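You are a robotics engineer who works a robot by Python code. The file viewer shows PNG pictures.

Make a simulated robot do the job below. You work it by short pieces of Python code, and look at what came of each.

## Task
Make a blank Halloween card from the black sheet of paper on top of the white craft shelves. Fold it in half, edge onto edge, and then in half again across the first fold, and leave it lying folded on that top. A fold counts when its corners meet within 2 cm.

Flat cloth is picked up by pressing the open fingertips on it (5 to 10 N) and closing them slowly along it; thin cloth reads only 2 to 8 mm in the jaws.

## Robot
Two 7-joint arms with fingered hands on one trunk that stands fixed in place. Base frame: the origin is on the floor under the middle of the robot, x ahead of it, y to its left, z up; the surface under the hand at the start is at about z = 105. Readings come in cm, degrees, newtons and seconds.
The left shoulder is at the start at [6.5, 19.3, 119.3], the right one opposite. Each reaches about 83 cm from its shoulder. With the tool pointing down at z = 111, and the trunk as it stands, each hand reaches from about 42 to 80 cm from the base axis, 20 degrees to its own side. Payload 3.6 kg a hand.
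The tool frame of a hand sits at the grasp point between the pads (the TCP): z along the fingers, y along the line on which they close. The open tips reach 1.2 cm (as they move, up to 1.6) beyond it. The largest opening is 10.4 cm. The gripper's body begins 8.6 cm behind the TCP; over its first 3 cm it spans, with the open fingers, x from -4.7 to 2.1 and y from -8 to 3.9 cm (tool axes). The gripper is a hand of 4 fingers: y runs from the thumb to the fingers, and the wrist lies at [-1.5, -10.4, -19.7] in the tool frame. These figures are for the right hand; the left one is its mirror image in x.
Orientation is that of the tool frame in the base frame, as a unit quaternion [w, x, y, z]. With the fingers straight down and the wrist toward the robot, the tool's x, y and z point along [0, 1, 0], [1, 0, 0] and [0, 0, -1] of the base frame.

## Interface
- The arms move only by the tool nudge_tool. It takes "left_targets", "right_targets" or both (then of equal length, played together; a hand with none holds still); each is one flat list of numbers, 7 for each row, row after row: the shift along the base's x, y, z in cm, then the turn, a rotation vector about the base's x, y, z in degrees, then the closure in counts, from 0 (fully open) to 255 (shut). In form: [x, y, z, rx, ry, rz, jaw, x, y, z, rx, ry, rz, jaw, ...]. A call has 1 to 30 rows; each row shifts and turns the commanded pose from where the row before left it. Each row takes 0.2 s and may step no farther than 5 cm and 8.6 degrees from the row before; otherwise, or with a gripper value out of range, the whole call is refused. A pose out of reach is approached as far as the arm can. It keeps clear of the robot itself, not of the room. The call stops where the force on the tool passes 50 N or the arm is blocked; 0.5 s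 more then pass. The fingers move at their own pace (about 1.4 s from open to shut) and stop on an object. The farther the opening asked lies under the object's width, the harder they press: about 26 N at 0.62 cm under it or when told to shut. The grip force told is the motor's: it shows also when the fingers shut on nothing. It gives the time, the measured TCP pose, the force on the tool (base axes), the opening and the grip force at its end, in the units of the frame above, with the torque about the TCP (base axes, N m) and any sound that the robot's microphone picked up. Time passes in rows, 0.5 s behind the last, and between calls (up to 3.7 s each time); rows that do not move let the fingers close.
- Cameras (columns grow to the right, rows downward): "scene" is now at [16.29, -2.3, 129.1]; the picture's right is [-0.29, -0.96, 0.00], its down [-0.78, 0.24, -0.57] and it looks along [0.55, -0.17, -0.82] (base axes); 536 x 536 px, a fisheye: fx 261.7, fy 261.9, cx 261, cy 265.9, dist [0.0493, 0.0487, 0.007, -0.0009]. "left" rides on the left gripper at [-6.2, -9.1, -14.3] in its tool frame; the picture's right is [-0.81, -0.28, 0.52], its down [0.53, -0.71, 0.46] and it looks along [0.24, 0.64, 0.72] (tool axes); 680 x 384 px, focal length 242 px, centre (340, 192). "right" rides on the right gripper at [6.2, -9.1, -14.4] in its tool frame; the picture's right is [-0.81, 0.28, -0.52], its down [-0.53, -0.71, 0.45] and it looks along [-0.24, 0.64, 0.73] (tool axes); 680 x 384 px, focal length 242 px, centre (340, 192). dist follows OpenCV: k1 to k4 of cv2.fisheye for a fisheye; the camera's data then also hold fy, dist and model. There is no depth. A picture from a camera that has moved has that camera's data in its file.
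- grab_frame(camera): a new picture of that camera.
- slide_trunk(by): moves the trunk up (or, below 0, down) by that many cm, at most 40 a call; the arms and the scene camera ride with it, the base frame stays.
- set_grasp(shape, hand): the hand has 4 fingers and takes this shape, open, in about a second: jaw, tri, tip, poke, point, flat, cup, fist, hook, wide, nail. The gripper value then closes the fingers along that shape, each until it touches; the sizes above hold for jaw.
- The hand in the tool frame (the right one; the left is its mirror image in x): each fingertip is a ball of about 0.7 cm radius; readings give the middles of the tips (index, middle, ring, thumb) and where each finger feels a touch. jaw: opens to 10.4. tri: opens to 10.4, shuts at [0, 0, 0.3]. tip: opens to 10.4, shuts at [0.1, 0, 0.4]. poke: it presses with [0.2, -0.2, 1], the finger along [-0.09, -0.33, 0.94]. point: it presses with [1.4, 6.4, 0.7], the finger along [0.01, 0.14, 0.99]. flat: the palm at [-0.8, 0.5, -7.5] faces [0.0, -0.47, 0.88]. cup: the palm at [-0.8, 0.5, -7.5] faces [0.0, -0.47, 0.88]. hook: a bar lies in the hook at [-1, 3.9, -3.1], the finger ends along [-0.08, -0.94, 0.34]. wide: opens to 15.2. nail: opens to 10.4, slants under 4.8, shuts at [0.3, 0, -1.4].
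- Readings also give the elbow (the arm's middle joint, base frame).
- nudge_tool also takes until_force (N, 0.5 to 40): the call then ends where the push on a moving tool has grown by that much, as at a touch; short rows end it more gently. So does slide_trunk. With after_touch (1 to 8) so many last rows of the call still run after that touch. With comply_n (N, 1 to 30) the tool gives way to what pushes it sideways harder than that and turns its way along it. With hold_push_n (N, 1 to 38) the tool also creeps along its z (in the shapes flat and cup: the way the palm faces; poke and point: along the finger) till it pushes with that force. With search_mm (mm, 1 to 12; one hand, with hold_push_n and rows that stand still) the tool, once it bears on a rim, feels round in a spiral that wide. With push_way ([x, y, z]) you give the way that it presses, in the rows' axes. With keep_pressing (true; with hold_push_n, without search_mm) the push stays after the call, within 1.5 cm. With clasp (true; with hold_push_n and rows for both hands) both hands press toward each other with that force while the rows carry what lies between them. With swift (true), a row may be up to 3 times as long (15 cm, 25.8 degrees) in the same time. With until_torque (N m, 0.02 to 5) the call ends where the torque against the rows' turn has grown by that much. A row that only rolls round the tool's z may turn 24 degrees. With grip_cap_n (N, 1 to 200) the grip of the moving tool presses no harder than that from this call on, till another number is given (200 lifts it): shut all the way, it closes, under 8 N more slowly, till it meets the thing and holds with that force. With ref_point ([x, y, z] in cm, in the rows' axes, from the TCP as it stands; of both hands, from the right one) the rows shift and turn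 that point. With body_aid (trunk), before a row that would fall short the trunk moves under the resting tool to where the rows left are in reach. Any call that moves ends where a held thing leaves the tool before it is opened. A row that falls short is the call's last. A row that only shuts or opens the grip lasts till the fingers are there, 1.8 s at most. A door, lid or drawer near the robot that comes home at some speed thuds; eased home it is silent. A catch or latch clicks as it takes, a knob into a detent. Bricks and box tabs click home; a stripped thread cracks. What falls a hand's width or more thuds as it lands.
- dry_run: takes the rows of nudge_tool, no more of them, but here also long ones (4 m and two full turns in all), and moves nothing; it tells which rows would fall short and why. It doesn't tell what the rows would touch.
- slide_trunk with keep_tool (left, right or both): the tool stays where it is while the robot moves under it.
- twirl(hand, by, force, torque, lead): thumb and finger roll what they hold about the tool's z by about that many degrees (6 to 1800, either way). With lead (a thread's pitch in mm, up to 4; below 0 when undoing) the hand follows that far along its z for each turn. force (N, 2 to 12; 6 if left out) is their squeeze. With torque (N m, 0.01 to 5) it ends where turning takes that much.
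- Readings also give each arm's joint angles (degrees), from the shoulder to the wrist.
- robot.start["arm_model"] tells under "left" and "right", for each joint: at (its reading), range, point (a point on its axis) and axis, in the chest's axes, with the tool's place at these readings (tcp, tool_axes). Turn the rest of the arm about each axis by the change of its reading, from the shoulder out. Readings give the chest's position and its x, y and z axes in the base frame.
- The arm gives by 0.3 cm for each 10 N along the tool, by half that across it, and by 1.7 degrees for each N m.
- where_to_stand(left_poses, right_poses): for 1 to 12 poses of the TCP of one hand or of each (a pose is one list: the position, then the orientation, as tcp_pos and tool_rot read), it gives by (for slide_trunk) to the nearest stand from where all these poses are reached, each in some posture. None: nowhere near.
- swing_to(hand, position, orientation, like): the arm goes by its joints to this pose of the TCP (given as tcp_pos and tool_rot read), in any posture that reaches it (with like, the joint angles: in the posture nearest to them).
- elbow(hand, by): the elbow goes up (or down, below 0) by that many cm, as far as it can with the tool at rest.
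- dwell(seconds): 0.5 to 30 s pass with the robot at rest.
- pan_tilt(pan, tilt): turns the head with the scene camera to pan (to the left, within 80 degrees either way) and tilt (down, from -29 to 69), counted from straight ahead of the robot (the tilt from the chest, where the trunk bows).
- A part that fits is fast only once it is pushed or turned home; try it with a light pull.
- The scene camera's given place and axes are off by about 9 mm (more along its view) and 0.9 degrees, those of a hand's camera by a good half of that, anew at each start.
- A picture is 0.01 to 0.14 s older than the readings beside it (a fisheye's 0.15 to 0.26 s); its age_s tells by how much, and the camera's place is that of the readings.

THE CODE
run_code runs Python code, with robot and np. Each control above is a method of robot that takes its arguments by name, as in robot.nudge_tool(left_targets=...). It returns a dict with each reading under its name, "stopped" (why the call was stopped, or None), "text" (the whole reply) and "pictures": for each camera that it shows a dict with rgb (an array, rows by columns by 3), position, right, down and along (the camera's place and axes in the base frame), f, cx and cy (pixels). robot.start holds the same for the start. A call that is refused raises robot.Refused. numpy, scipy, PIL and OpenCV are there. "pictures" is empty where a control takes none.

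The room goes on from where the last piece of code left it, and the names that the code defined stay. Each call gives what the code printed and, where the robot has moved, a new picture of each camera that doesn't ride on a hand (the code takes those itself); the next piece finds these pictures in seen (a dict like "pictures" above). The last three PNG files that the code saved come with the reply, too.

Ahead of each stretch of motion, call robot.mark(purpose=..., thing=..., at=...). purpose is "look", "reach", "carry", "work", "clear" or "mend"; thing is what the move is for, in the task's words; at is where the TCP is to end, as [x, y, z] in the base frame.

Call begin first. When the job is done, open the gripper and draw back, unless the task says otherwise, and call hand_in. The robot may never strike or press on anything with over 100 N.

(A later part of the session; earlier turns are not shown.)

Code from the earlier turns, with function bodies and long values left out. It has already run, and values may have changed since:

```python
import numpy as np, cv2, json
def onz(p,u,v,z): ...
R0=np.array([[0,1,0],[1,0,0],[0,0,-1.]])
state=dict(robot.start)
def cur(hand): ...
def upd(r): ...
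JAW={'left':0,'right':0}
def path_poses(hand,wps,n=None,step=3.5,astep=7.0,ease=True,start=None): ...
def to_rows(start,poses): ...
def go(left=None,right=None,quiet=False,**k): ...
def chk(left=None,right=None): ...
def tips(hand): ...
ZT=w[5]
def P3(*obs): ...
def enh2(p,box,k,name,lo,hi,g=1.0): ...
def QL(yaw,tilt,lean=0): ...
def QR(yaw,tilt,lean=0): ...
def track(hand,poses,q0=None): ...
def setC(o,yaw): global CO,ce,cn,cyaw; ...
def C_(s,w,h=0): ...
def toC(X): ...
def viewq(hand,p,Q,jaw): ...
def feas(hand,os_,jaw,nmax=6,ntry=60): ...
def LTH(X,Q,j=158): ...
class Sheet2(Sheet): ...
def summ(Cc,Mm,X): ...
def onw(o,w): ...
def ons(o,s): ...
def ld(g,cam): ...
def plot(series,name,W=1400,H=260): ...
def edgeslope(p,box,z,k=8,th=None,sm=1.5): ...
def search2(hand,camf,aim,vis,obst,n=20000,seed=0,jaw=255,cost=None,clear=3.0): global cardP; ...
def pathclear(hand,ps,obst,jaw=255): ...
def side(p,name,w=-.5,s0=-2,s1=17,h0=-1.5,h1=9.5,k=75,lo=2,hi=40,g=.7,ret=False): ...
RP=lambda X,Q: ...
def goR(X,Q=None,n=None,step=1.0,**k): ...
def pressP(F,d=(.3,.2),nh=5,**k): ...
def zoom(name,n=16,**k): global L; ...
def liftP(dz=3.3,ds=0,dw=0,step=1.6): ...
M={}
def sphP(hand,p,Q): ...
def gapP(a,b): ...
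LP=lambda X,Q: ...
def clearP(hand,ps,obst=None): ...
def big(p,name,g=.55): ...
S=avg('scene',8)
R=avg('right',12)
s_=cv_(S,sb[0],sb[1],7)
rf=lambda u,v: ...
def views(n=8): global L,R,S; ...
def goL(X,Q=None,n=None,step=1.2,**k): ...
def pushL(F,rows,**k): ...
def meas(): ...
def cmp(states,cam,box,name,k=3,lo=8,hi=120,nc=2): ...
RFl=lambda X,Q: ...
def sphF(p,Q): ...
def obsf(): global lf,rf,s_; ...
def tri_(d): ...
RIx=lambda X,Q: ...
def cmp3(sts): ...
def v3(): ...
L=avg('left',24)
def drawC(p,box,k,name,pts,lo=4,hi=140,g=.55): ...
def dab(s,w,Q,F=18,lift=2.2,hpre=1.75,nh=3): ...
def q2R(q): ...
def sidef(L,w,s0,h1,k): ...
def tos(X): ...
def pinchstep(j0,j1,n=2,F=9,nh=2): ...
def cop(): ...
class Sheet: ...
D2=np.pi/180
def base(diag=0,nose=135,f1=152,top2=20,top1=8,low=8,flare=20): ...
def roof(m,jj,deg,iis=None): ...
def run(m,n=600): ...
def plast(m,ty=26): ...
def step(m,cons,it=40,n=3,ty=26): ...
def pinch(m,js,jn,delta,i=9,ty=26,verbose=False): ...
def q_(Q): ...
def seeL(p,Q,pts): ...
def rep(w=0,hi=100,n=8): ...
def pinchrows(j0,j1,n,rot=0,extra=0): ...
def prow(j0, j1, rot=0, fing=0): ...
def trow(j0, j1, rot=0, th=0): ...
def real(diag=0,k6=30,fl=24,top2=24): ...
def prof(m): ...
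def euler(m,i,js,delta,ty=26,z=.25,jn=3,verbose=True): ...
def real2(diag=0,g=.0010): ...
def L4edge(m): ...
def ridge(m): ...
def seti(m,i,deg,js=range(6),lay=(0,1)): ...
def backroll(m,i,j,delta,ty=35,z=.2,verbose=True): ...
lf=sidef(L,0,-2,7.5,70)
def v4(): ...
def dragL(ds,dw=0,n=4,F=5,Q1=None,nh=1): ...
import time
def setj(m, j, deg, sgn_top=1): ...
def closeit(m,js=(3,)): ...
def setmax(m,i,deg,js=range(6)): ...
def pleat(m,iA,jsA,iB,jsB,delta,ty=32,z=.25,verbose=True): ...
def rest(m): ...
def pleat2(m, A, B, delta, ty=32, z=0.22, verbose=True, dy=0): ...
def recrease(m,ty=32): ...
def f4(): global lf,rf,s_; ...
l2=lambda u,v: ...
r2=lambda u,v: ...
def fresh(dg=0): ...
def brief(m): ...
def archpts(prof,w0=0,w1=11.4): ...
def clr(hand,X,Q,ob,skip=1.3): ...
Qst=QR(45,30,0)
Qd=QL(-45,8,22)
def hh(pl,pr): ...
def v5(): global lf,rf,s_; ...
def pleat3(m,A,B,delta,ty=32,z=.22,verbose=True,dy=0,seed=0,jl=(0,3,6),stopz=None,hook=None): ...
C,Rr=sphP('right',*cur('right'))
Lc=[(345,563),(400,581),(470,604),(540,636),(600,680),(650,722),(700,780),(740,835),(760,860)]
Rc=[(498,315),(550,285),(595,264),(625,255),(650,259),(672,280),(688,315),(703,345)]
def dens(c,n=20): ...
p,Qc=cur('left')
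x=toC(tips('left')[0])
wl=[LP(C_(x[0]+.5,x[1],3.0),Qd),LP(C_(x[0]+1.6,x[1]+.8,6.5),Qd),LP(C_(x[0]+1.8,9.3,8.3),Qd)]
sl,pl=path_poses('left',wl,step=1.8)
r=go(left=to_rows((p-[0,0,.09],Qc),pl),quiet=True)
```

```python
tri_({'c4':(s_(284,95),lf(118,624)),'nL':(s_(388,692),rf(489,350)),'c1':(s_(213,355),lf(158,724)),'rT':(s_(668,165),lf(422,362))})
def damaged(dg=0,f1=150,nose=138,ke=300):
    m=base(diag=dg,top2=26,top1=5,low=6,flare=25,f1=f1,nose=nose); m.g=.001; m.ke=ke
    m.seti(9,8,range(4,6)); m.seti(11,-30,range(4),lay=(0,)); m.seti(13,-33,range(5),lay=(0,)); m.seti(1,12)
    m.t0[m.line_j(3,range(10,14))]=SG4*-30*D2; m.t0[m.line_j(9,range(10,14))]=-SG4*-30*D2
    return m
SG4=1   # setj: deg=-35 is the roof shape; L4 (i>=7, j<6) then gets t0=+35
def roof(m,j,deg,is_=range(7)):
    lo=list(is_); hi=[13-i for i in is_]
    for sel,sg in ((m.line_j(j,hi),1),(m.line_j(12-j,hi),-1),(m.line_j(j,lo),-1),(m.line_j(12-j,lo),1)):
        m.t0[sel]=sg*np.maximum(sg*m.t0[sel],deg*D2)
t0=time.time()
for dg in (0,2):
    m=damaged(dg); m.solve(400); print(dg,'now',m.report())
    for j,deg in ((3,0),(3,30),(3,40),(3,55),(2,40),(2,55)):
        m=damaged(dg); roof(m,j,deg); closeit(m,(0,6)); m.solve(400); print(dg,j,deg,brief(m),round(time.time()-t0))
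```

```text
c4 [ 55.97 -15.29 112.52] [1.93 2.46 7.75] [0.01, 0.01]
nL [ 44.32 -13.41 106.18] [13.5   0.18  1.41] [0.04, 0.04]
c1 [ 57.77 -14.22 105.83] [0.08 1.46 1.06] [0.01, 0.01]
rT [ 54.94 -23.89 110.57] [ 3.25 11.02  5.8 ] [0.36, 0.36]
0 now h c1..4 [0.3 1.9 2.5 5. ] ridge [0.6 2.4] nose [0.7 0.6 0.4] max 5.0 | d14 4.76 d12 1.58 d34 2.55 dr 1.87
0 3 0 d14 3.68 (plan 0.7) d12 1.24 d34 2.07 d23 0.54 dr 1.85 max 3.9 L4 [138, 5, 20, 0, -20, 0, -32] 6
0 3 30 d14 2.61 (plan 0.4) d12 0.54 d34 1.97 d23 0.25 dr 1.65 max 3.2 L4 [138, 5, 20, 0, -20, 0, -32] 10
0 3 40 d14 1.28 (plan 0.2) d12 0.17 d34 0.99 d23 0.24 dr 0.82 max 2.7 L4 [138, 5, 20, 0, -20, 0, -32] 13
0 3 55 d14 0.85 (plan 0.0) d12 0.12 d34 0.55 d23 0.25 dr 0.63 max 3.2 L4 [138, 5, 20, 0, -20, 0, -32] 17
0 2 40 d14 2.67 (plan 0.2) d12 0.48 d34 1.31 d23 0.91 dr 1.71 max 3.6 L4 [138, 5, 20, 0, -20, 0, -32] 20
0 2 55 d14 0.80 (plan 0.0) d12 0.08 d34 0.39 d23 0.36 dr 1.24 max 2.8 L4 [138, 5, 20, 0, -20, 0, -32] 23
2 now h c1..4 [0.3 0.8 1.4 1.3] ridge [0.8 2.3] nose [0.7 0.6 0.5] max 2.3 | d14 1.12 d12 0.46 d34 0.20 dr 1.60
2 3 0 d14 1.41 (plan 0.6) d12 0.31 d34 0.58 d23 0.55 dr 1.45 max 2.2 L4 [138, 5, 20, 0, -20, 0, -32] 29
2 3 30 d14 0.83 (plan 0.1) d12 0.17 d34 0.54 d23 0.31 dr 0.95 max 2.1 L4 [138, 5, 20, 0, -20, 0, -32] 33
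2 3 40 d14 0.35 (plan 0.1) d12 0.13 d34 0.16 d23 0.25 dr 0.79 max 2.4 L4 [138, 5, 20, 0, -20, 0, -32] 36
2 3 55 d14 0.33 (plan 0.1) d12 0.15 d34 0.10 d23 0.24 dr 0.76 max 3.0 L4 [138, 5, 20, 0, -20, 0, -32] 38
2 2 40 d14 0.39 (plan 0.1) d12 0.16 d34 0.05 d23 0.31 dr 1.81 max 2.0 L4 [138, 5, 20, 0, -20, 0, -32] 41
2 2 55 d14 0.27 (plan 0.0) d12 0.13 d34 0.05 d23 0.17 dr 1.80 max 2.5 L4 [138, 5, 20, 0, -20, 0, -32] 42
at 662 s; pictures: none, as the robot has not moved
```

```python
print(R0)
for yaw,tilt,lean in ((-45,25,0),(-45,35,0),(-60,25,0),(-60,35,0),(-60,45,0),(-75,35,0),(-75,45,0),(-60,35,-15),(-45,35,-15),(-30,25,-25),(-30,25,25)):
    Q=QL(yaw,tilt,lean); a=track('left',[LP([56,2.5,110],Q)[:2],LP([52,1.7,102.8],Q)[:2],LP([61,1.7,102.8],Q)[:2]])
    C,Rr=sphP('left',*LP([56,1.7,102.8],Q)[:2])
    print(yaw,tilt,lean,[x[1] for x in a],a[1][0],a[2][0],'min y',(C[1:,1]-Rr[1:])[C[1:,2]-Rr[1:]<ZT+1].min().round(1),'cam',(LP([56,1.7,102.8],Q)[0]+Q@[-6.2,-9.1,-14.3]).round())
for lean in (0,8):
    Q=QR(0,0,lean); a=track('right',[(np.array([46,-22,114.]),QR(25,15,0)),(np.array([51,-23,106.]),Q),(np.array([56,-4,106.]),Q)]); print(a)
big(S,'s.png'); big(L,'l.png'); big(R,'r.png')
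```

```text
[[ 0.  1.  0.]
 [ 1.  0.  0.]
 [ 0.  0. -1.]]
-45 25 0 [np.float64(0.0), np.float64(0.0), np.float64(0.0)] [ 101.   51.  -77.  122. -131.   42. -141.] [ 105.   42.  -78.  100. -116.   35. -159.] min y 0.6 cam [ 42.   8. 112.]
-45 35 0 [np.float64(0.0), np.float64(0.0), np.float64(0.0)] [  87.   53.  -67.  125. -145.   35. -138.] [  97.   45.  -75.  103. -128.   25. -153.] min y 0.8 cam [ 41.   9. 109.]
-60 25 0 [np.float64(1.89), np.float64(0.1), np.float64(2.63)] [ 136.   48. -119.  113.  -91.   10. -172.] [ 133.   39. -118.   98.  -90.    8. -172.] min y 0.6 cam [ 44.  11. 112.]
-60 35 0 [np.float64(1.6), np.float64(0.0), np.float64(0.0)] [ 123.   54. -109.  115. -101.    4. -171.] [ 140.   34. -137.   91. -119.  -21. -136.] min y 0.9 cam [ 43.  12. 109.]
-60 45 0 [np.float64(0.0), np.float64(0.0), np.float64(0.0)] [ 106.   57.  -95.  115. -129.   -2. -152.] [ 120.   44. -113.   92. -136.  -18. -135.] min y 1.2 cam [ 42.  13. 107.]
-75 35 0 [np.float64(0.0), np.float64(0.0), np.float64(0.0)] [ 142.   41. -137.  102. -141.  -28. -125.] [ 136.   28. -139.   75. -143.  -42. -115.] min y 1.0 cam [ 46.  15. 109.]
-75 45 0 [np.float64(0.0), np.float64(0.0), np.float64(0.0)] [ 130.   47. -127.  101. -141.  -31. -132.] [ 127.   34. -128.   74. -143.  -44. -122.] min y 1.3 cam [ 46.  16. 107.]
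-60 35 -15 [np.float64(0.01), np.float64(0.0), np.float64(0.0)] [ 109.   56.  -92.  120. -135.   16. -156.] [ 128.   42. -117.   98. -133.   -3. -147.] min y 0.7 cam [ 42.  12. 108.]
-45 35 -15 [np.float64(0.0), np.float64(0.0), np.float64(0.0)] [  89.   51.  -70.  129. -156.   42. -142.] [  97.   44.  -75.  108. -145.   31. -151.] min y 0.5 cam [ 39.   8. 108.]
-30 25 -25 [np.float64(0.0), np.float64(0.0), np.float64(0.0)] [ 110.   37.  -90.  131. -160.   77. -124.] [ 111.   34.  -89.  111. -156.   62. -131.] min y -0.2 cam [ 39.   1. 109.]
-30 25 25 [np.float64(0.0), np.float64(0.0), np.float64(0.0)] [  91.   52.  -68.  123. -137.   42. -114.] [  97.   43.  -71.  101. -122.   35. -131.] min y 1.3 cam [ 43.   8. 114.]
[(array([-16., 100.,  64., 130.,  85., -55.,  31.]), np.float64(0.0)), (array([-26., 118.,  59., 120.,  74., -64.,  62.]), np.float64(0.0)), (array([-54., 147.,  90., 106.,  64., -80.,  75.]), np.float64(1.14))]
[(array([-16., 100.,  64., 130.,  85., -55.,  31.]), np.float64(0.0)), (array([-27., 114.,  59., 119.,  78., -58.,  59.]), np.float64(0.0)), (array([-41., 147.,  74., 105.,  72., -64.,  82.]), np.float64(0.0))]
at 662 s; pictures: s.png, l.png, r.png
```

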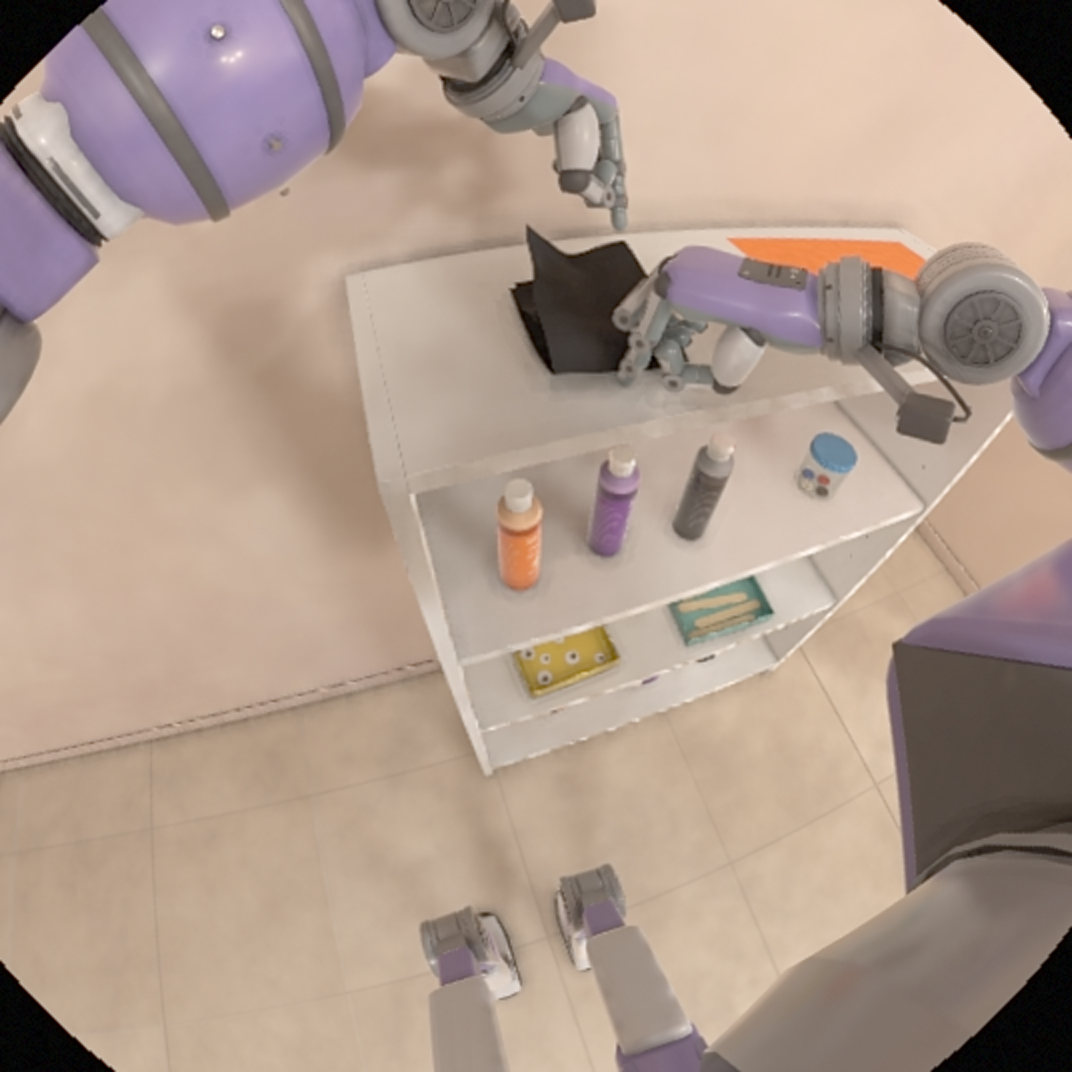

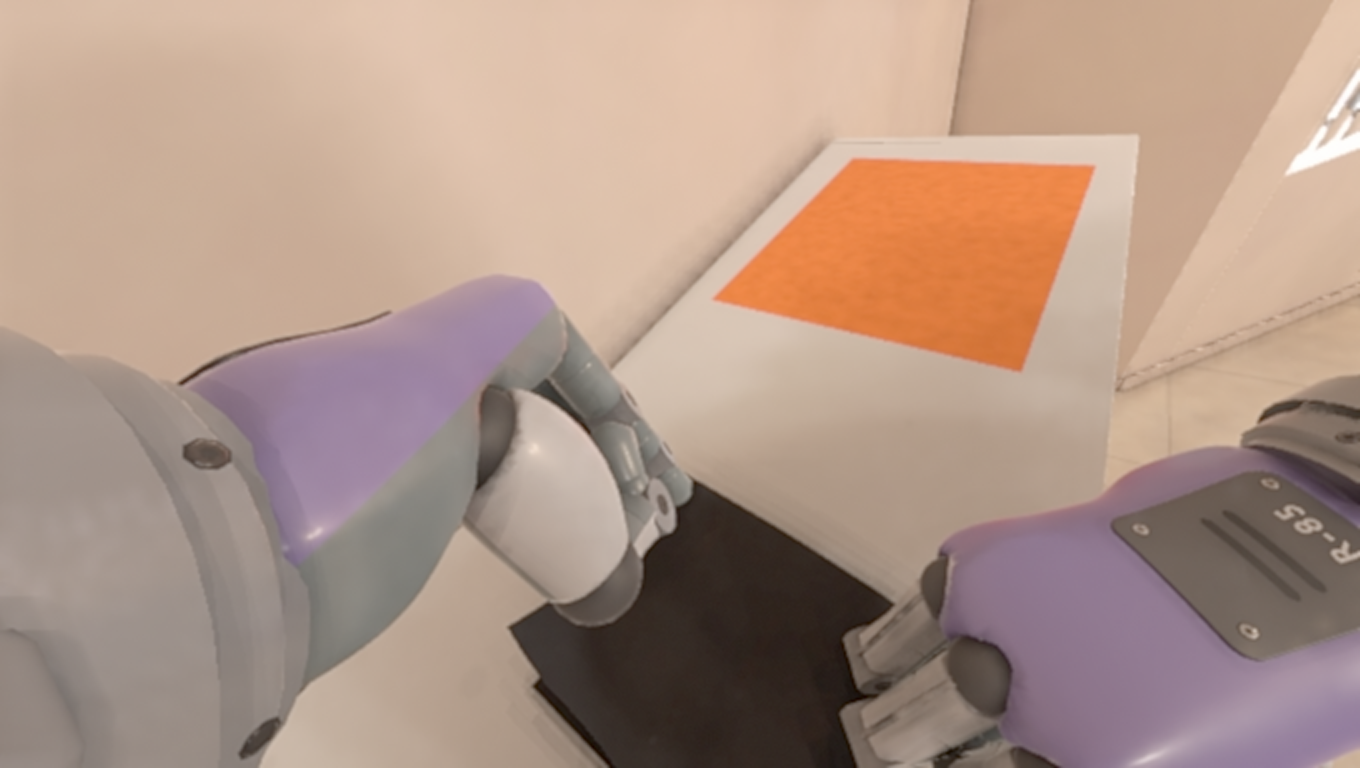

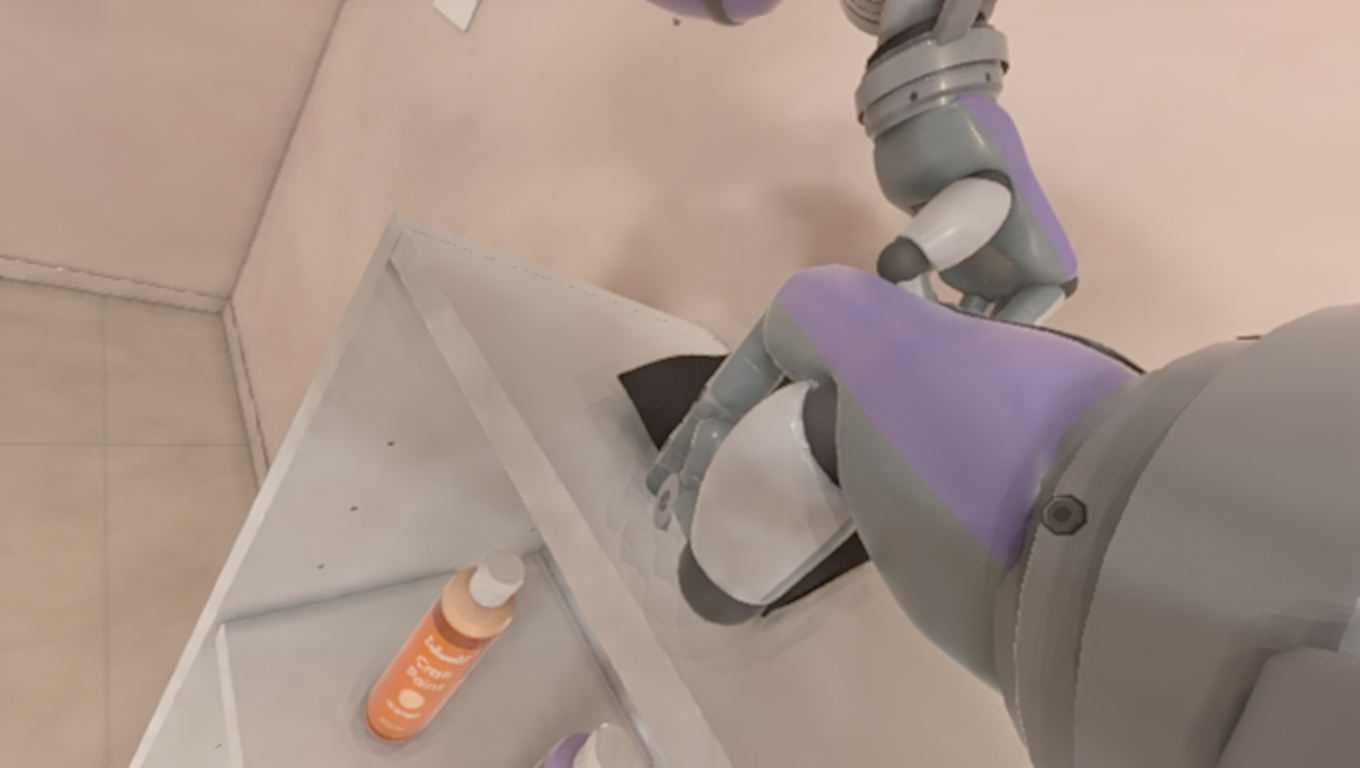

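```python
s2=lambda u,v:(S,u/2-.25,v/2-.25); r2=lambda u,v:(R,u/2-.25,v/2-.25)
print([onz(*o,ZT).round(2).tolist() for o in (s2(346,277),s2(360,380),s2(378,485),r2(396,213),r2(550,275),r2(695,328))])
Qb=QL(-45,35,10)
p,Qc=cur('right')
wr=[RP(C_(15.6,6.2,3.5),Qst),(np.array([44.5,-22.0,116.]),QR(30,15,10),0)]
wl=[LP(C_(5,6,11),QL(-45,14,18)),LP([54.5,5.5,112.5],Qb)]
sr,pr=path_poses('right',wr,n=10); sl,pl=path_poses('left',wl,n=10)
rr=to_rows((p-[0,0,.13],Qc),pr); rl=to_rows(sl,pl)
print([hh(a,b) for a,b in zip(pl,pr)]); t=chk(left=rl,right=rr); print(t)
if t.startswith('every row'):
    robot.mark(purpose='reach',thing='black paper: first-fold edge',at=list(wr[-1][0]))
    r=go(left=rl,right=rr,quiet=True); print(r['time'],r['stopped'])
    r=upd(robot.set_grasp(shape='tip',hand='right')); JAW['right']=0; print(r['stopped'],state['right_fingertips'],state['right_finger_gap'],state['right_joint angles'],state['left_joint angles'])
    views()
```

```text
[[68.72, -0.07, 104.77], [50.15, 0.03, 104.77], [38.9, 0.02, 104.77], [39.28, -0.13, 104.77], [48.73, -0.83, 104.77], [66.48, -0.75, 104.77]]
[6.6, 7.4, 8.5, 10.1, 12.5, 15.5, 18.6, 21.6, 24.6, 27.1]
every row is in reach
left fingertips at the last pose, as now bent (base frame): [[54.6, 5.3, 112.4], [53.6, 8.8, 116.0], [54.2, 10.6, 116.2], [52.7, 7.5, 115.8]]
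right fingertips at the last pose, as now bent (base frame): [[44.7, -21.6, 115.6], [43.9, -24.3, 120.1], [44.3, -26.0, 120.5], [43.3, -22.8, 119.8]]
664.4 None
None [[0.04, 5.71, 0.26], [-0.88, -0.35, -4.73], [-2.45, -0.68, -5.49], [0.05, -5.68, 0.29]] 9.78 [-17.1, 96.4, 67.8, 125.2, 102.6, -54.1, 19.5] [110.1, 58.5, -75.7, 116.6, -107.6, 29.0, -149.7]
at 665 s; pictures: scene, s.png, r.png, l.png
```

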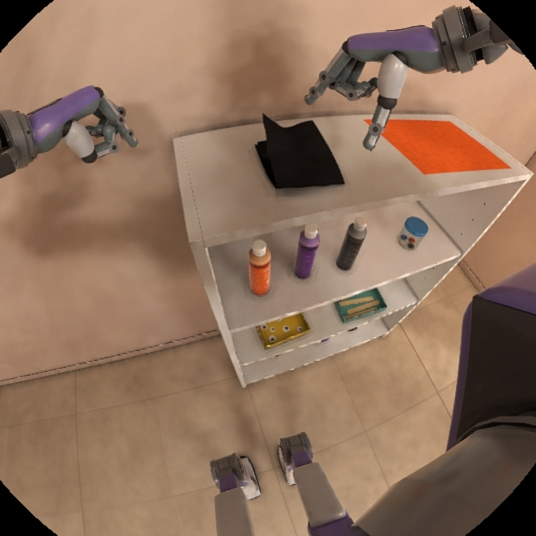

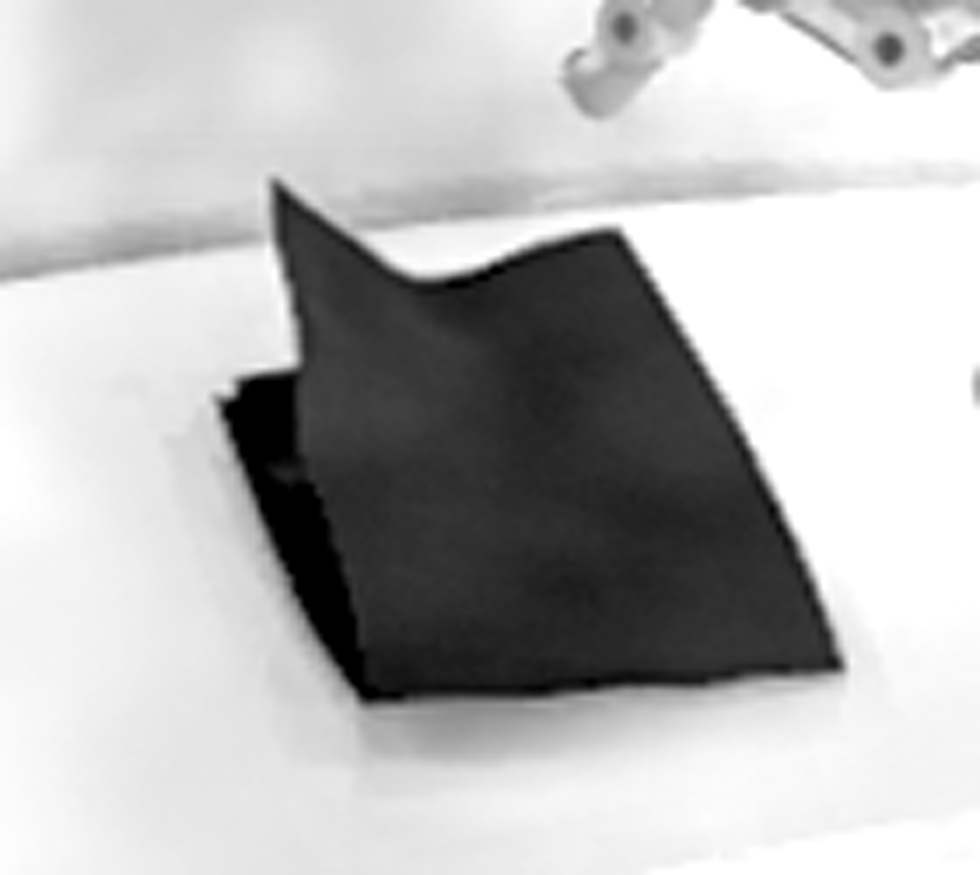

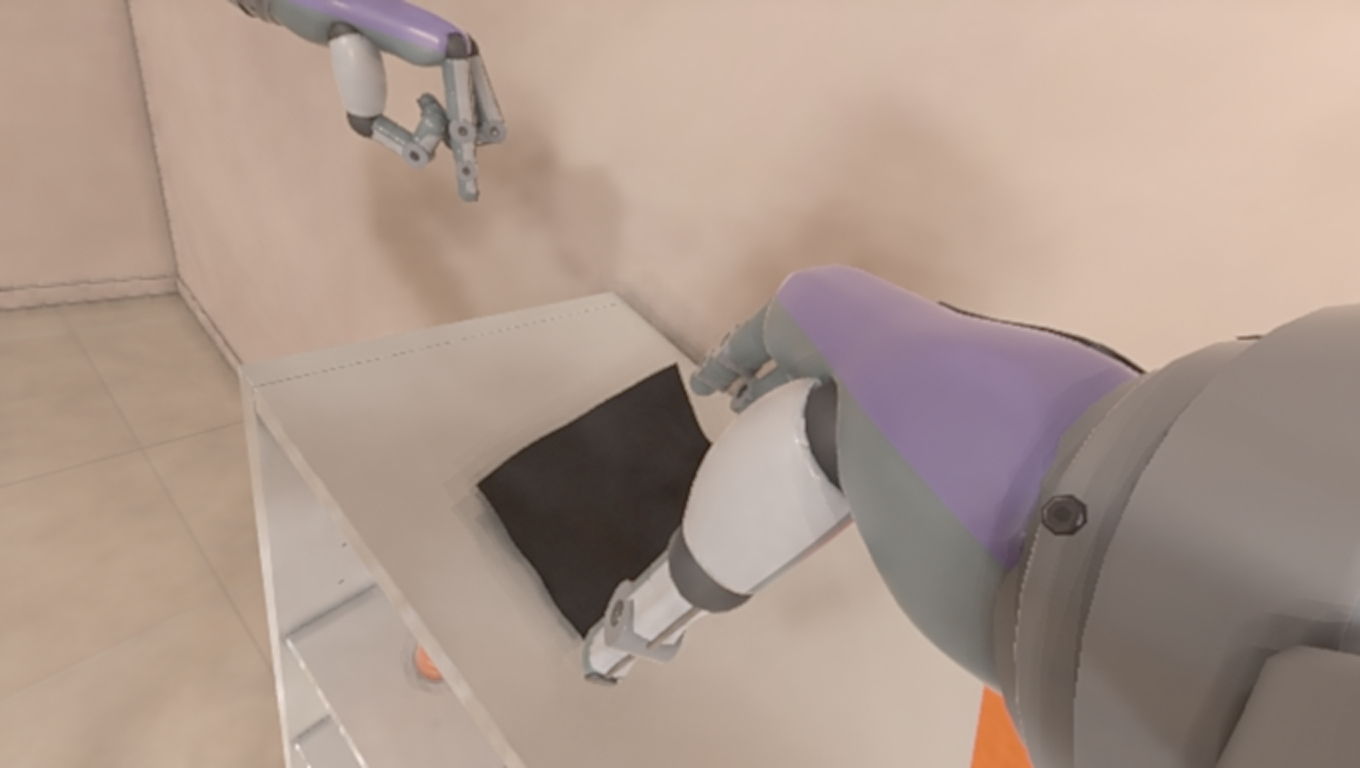

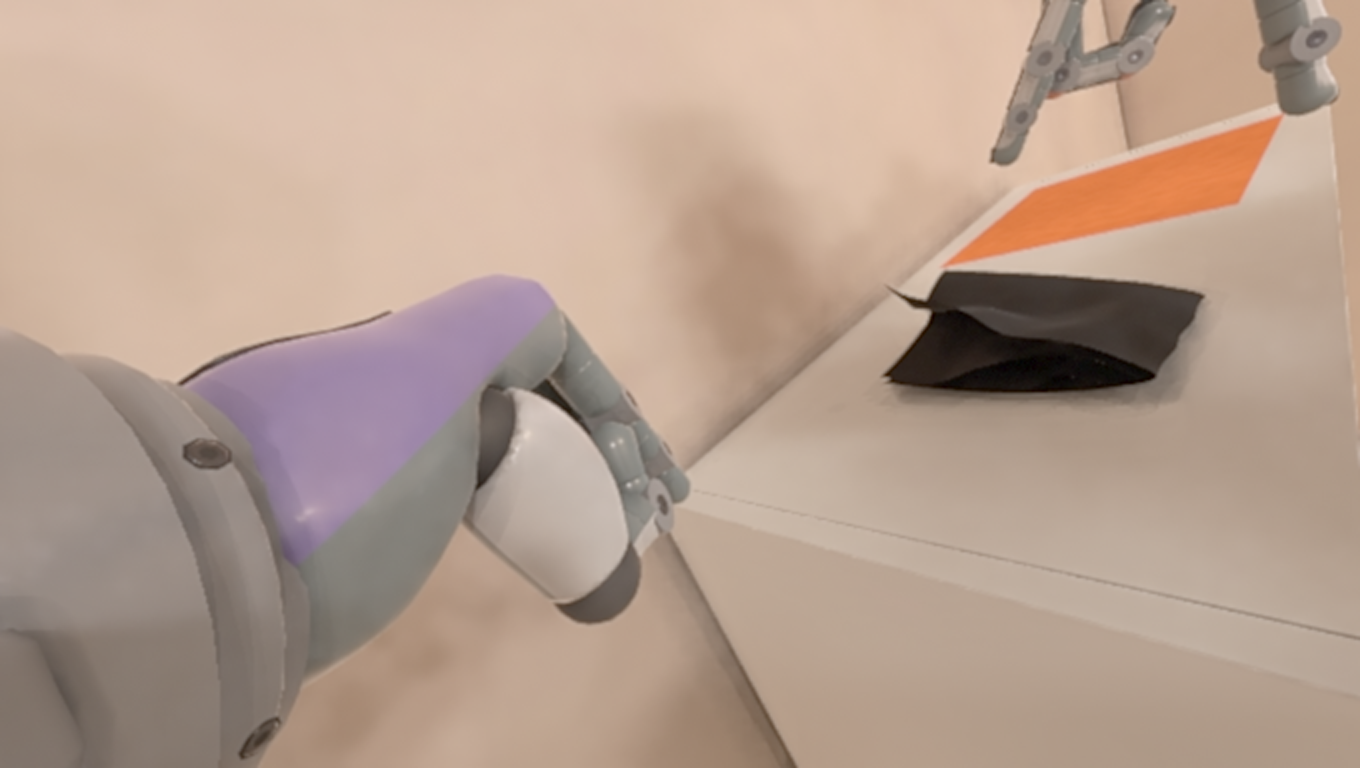

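```python
obsf()
tri_({'c4':(s_(274,176),lf(887,286),rf(676,363)),'rT':(s_(620,228),lf(945,271)),'nL':(s_(363,700),lf(1155,377),rf(477,486)),'nR':(s_(845,668),lf(1204,296)),'c1':(s_(214,398),lf(888,382)),'c2':(s_(236,381),lf(884,376))})
print([onz(*o,ZT).round(2).tolist() for o in (lf(700,513),lf(1000,596),lf(1350,696),rf(241,366),rf(430,328),rf(612,293))])
enh2(L,(430,120,620,215),6,'l.png',3,50,.7)
```

```text
c4 [ 55.85 -15.12 112.46] [2.03 2.29 7.69] [0.09, 0.08, 0.08]
rT [ 56.77 -24.74 109.76] [ 1.45 11.93  4.98] [0.01, 0.01]
nL [ 44.17 -13.3  106.1 ] [13.65  0.06  1.33] [0.01, 0.01, 0.02]
nR [ 43.69 -24.66 105.02] [14.52 11.4   0.25] [0.03, 0.03]
c1 [ 57.4  -14.11 106.07] [0.46 1.34 1.3 ] [0.01, 0.01]
c2 [ 58.05 -14.9  106.12] [-0.17  2.14  1.34] [0.03, 0.03]
[[63.75, -0.11, 104.77], [46.69, -0.12, 104.77], [39.42, -0.03, 104.77], [39.13, 0.25, 104.77], [49.78, 0.24, 104.77], [68.97, 0.01, 104.77]]
at 665 s; pictures: l.png
```

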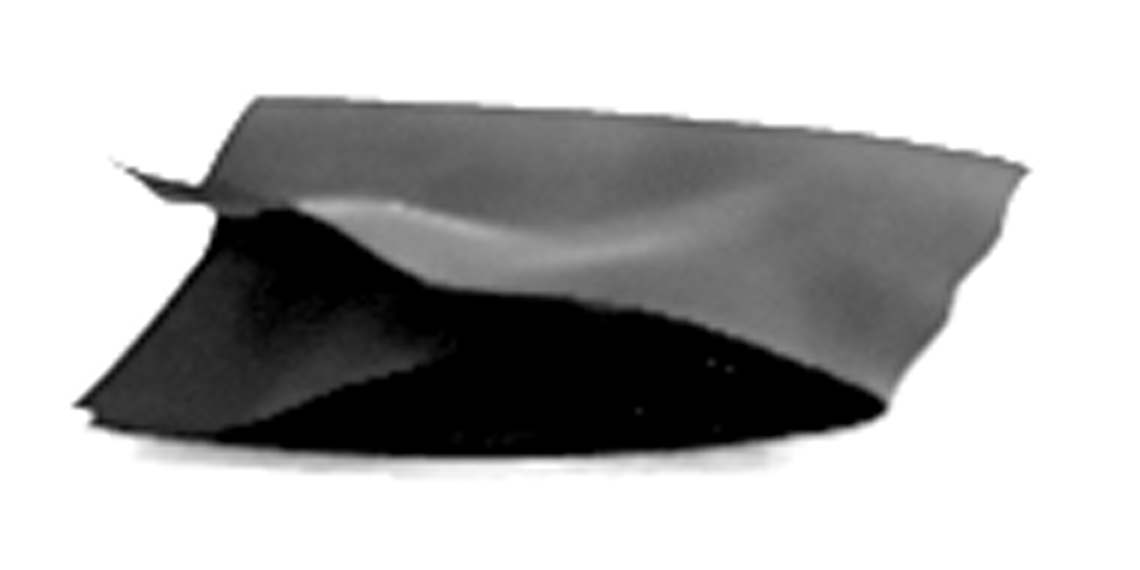

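```python
setC([57.6,-14.05,ZT],-3); print([toC(M[k]).tolist() for k in ('nL','nR','c1','rT')])
Qh=QR(-3,0,12); J=44
TP=lambda X,Q,j=J:(np.array(X)-Q@np.array([.05,0,.65]),Q,j)
wr=[TP(C_(8.6,9.2,8.0),QR(3,2,12)),TP(C_(8.15,9.2,5.4),Qh),TP(C_(7.6,9.5,3.2),Qh),TP(C_(7.35,9.7,1.6),Qh)]
sr,pr=path_poses('right',wr,step=1.6,astep=6); rr=to_rows(sr,pr)
print(len(rr),track('right',[x[:2] for x in pr])[-1]); t=chk(right=rr); print(t)
if t.startswith('every row'):
    robot.mark(purpose='reach',thing='black paper: first-fold edge',at=list(wr[-1][0]))
    r=go(right=rr,quiet=True); print(r['time'],r['stopped'],state['right_fingertips'],[toC(t).tolist() for t in tips('right')],state['right_contact_force'])
    views(); enh2(L,(400,90,640,230),5,'l.png',3,90,.6)
```

```text
[[13.45, -0.04, 1.33], [13.33, 11.33, 0.25], [0.2, 0.07, 1.3], [0.26, 10.71, 4.98]]
12 (array([-25., 109.,  59., 121.,  79., -58.,  62.]), np.float64(0.0))
every row is in reach
right fingertips at the last pose, as now bent (base frame): [[55.3, -24.0, 106.6], [49.2, -25.6, 111.3], [48.8, -27.3, 111.8], [43.8, -23.4, 106.7]]
668.1 None [[-0.09, 5.08, 0.34], [-0.78, -0.41, -4.7], [-2.45, -0.68, -5.49], [0.04, -5.11, 0.33]] [[2.45, 10.16, 1.7], [7.9, 11.89, 6.53], [8.16, 13.68, 6.96], [12.64, 10.07, 1.81]] [-1.7, 0.2, 0.4]
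at 668 s; pictures: scene, s.png, r.png, l.png
```

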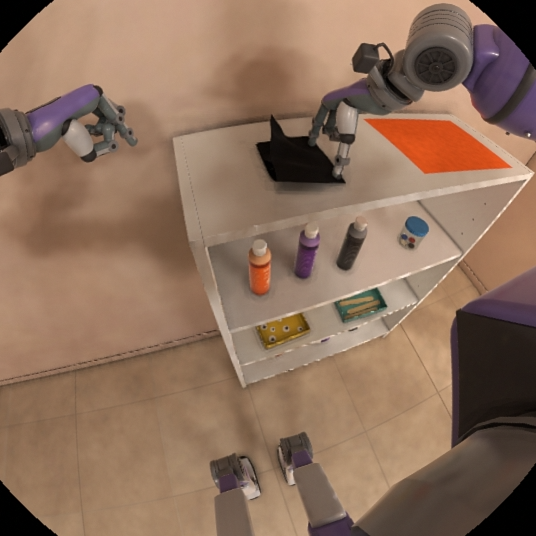

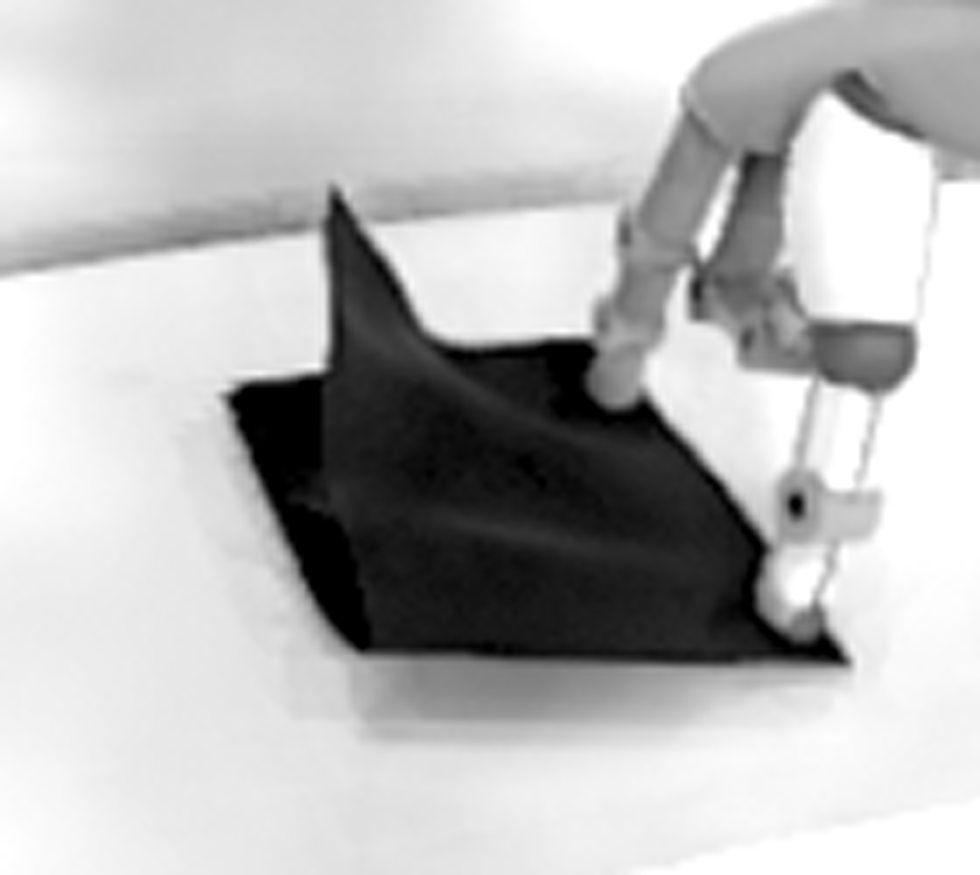

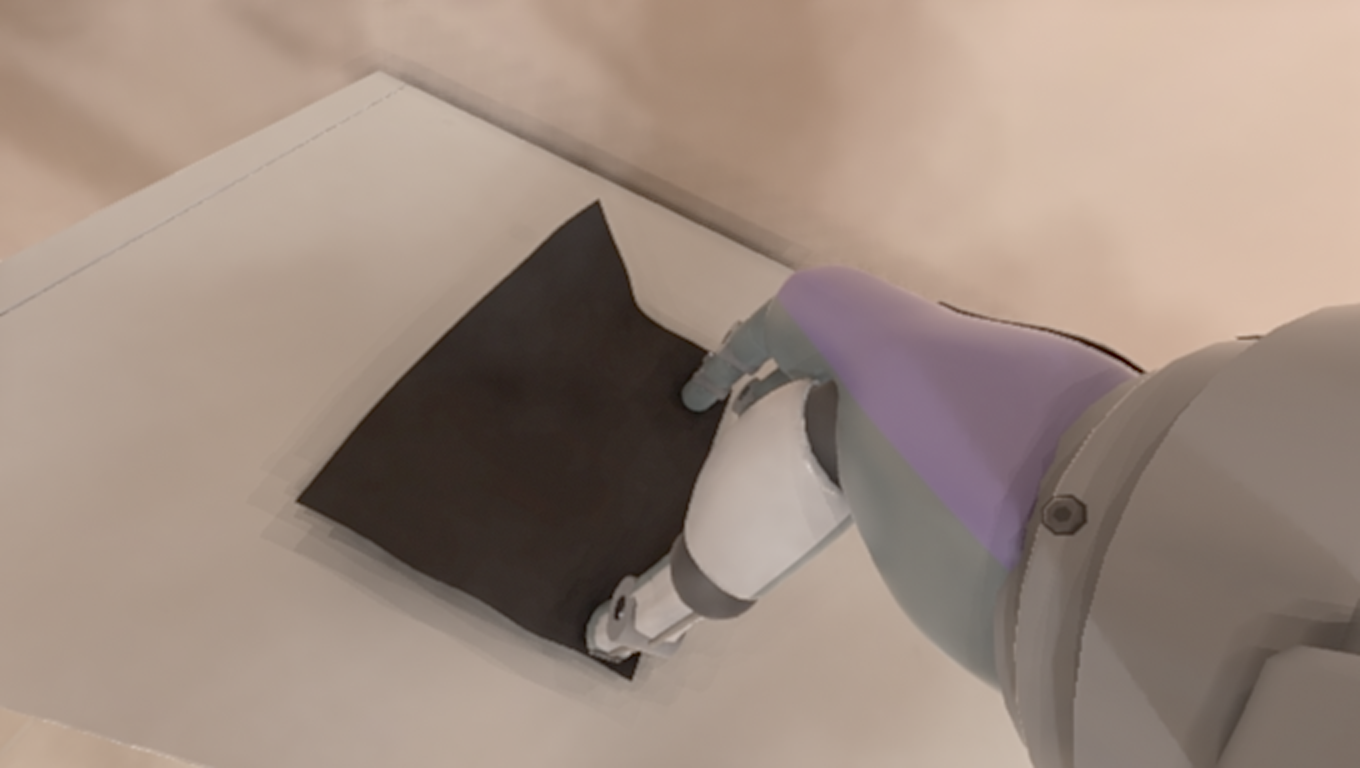

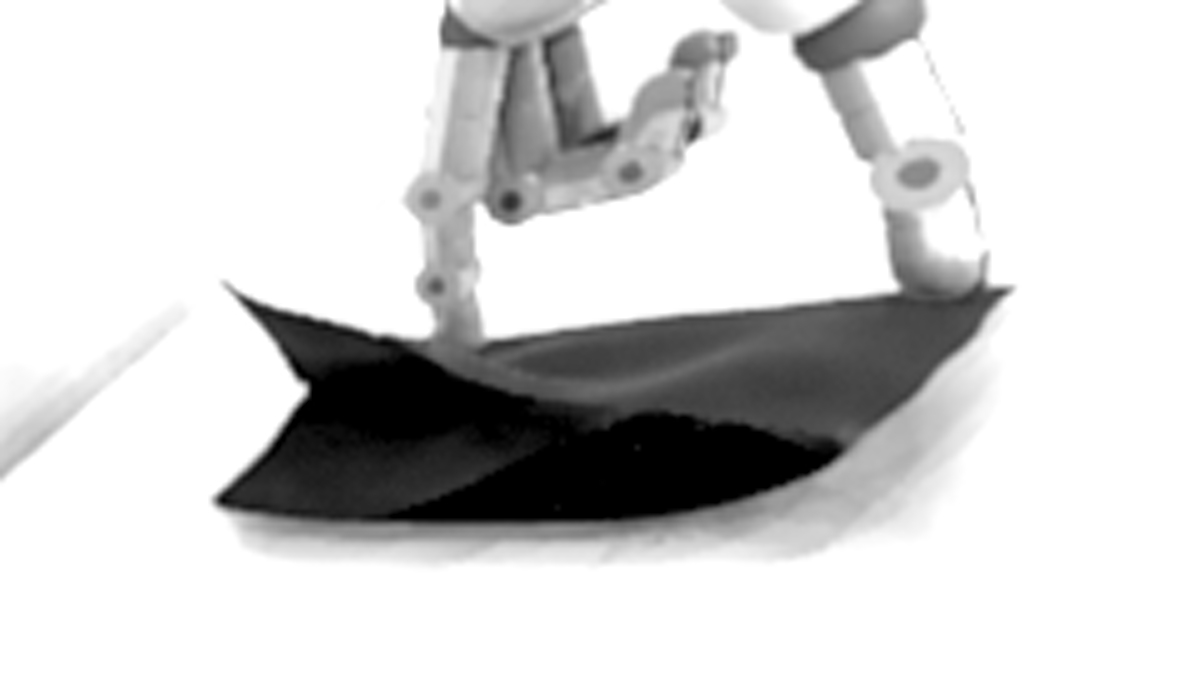

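```python
J=56
robot.mark(purpose='work',thing='black paper: hold it shut',at=list(cur('right')[0]-[0,0,.9]))
d=ce*.25+cn*.2
r=go(right=[[d[0],d[1],-.45,0,0,0,J],[0,0,-.25,0,0,0,J],[0,0,-.1,0,0,0,J]]+[[0,0,0,0,0,0,J]]*3,hold_push_n=9,push_way=[0,0,-1],keep_pressing=True,quiet=True)
print(r['time'],r['stopped'],state['right_fingertips'],[toC(t).tolist() for t in tips('right')],state['right_mean force'],state['right_ft_torque'],state['right_touch'])
views(); enh2(L,(400,90,640,230),5,'l.png',3,90,.6)
```

```text
669.8 None [[-0.03, 4.45, 0.4], [-0.75, -0.36, -5.05], [-2.53, -0.6, -5.86], [0.02, -4.59, 0.22]] [[2.76, 9.79, 0.99], [7.56, 11.63, 6.19], [7.79, 13.54, 6.62], [11.8, 9.82, 1.2]] [-0.04, -0.67, 9.65] [0.0, -0.09, -0.01] [None, None, None, [-0.52, -5.09, 1.13]]
at 670 s; pictures: scene, s.png, r.png, l.png
```

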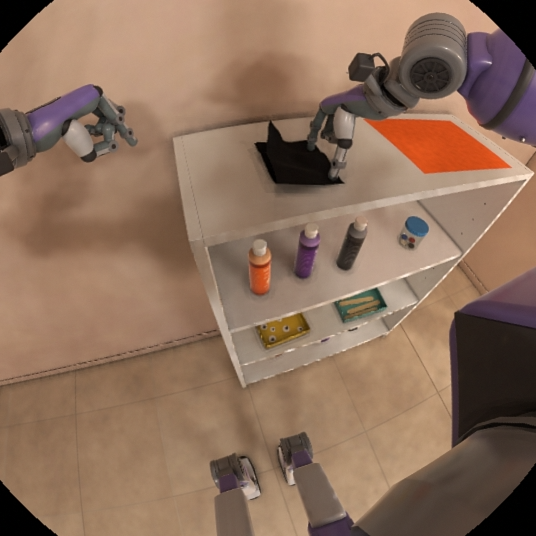

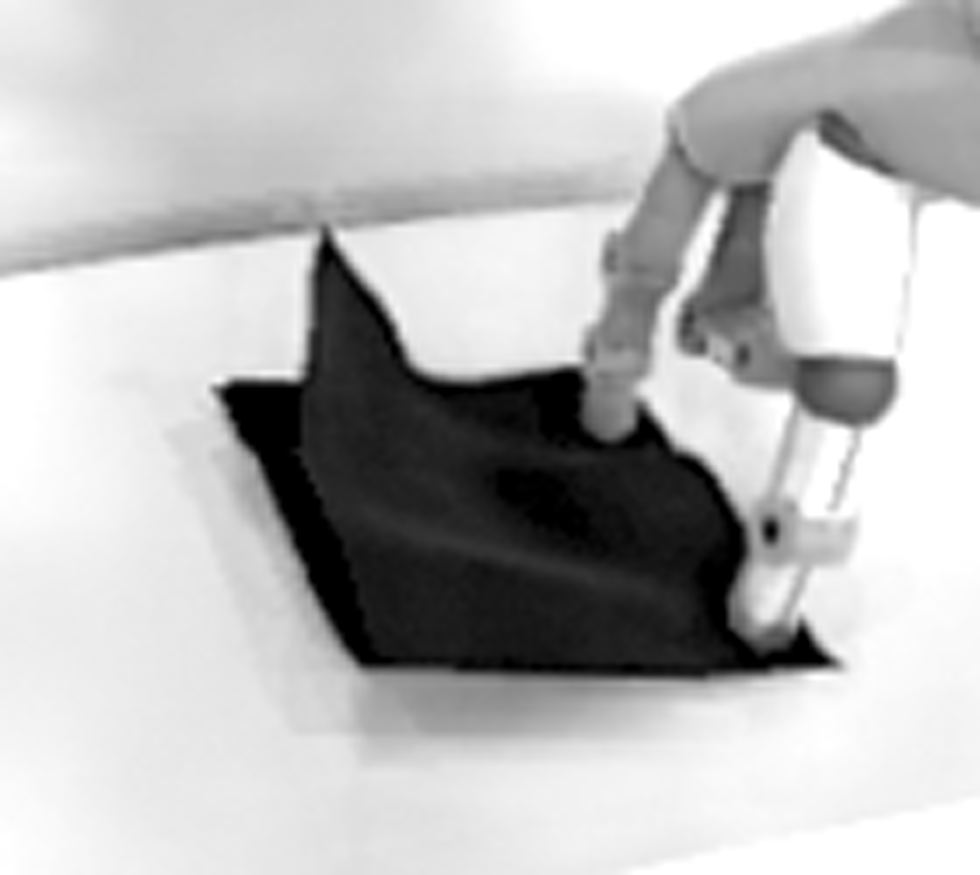

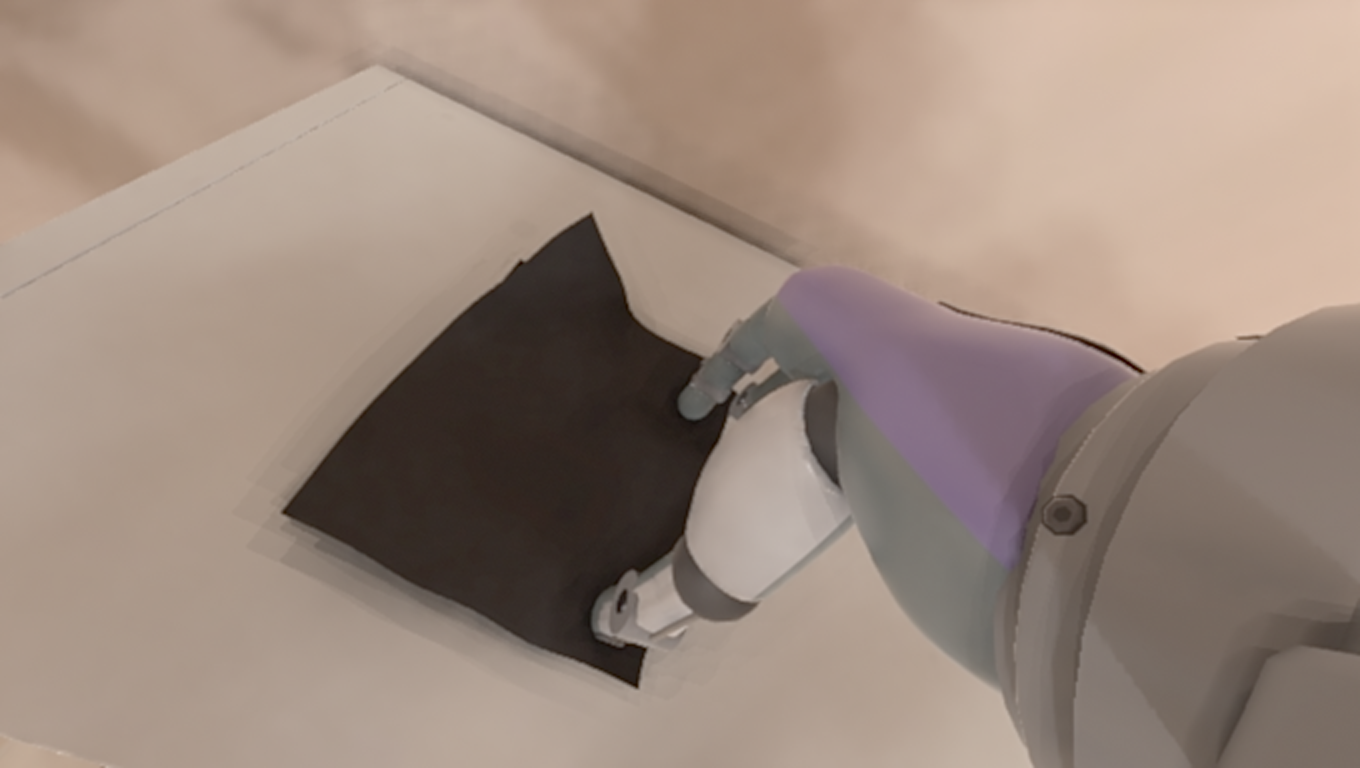

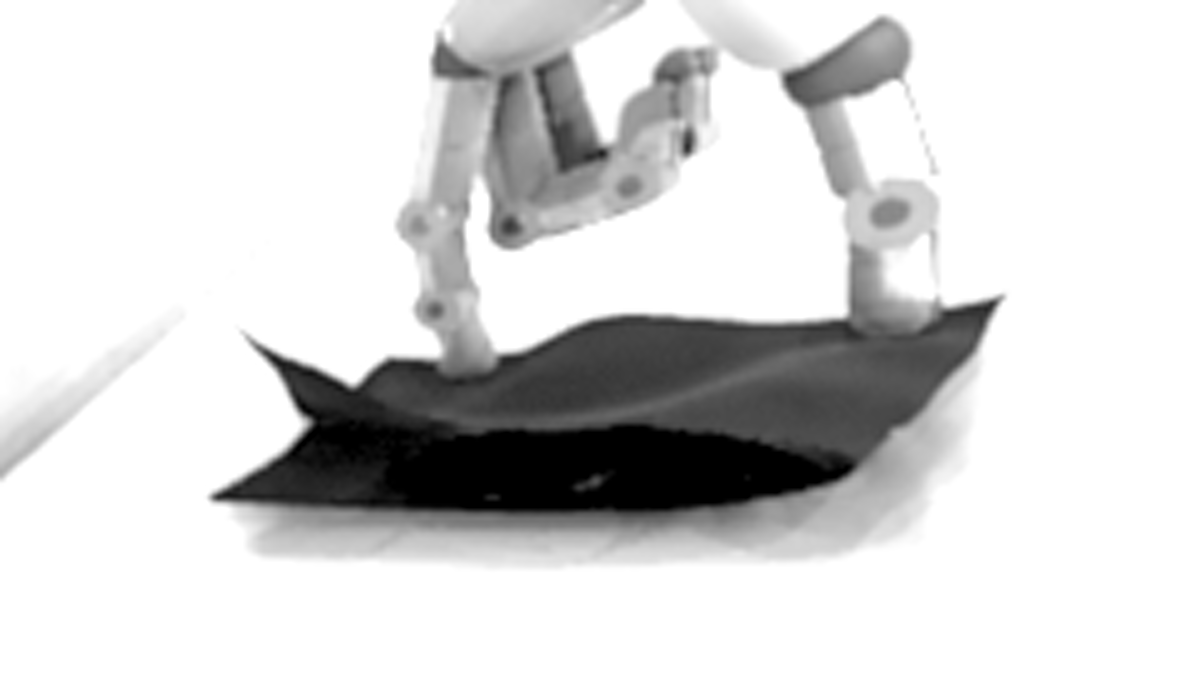

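```python
J=32
r=go(right=[[0,0,0,0,0,0,J]]*3,hold_push_n=9,push_way=[0,0,-1],keep_pressing=True,quiet=True)
print(r['time'],r['stopped'],state['right_fingertips'],[toC(t).tolist() for t in tips('right')],state['right_mean force'],state['right_ft_torque'],state['right_touch'])
views(); enh2(L,(400,90,640,230),5,'l.png',3,90,.6)
```

```text
671.3 None [[-0.04, 5.09, 0.52], [-0.81, -0.38, -5.05], [-2.47, -0.68, -5.75], [0.08, -5.16, 0.45]] [[2.11, 9.75, 0.88], [7.56, 11.67, 6.19], [7.85, 13.44, 6.53], [12.36, 9.69, 1.0]] [0.79, -0.44, 8.12] [0.0, -0.04, -0.01] [None, None, None, [-0.52, -5.09, 1.13]]
at 671 s; pictures: scene, s.png, r.png, l.png
```

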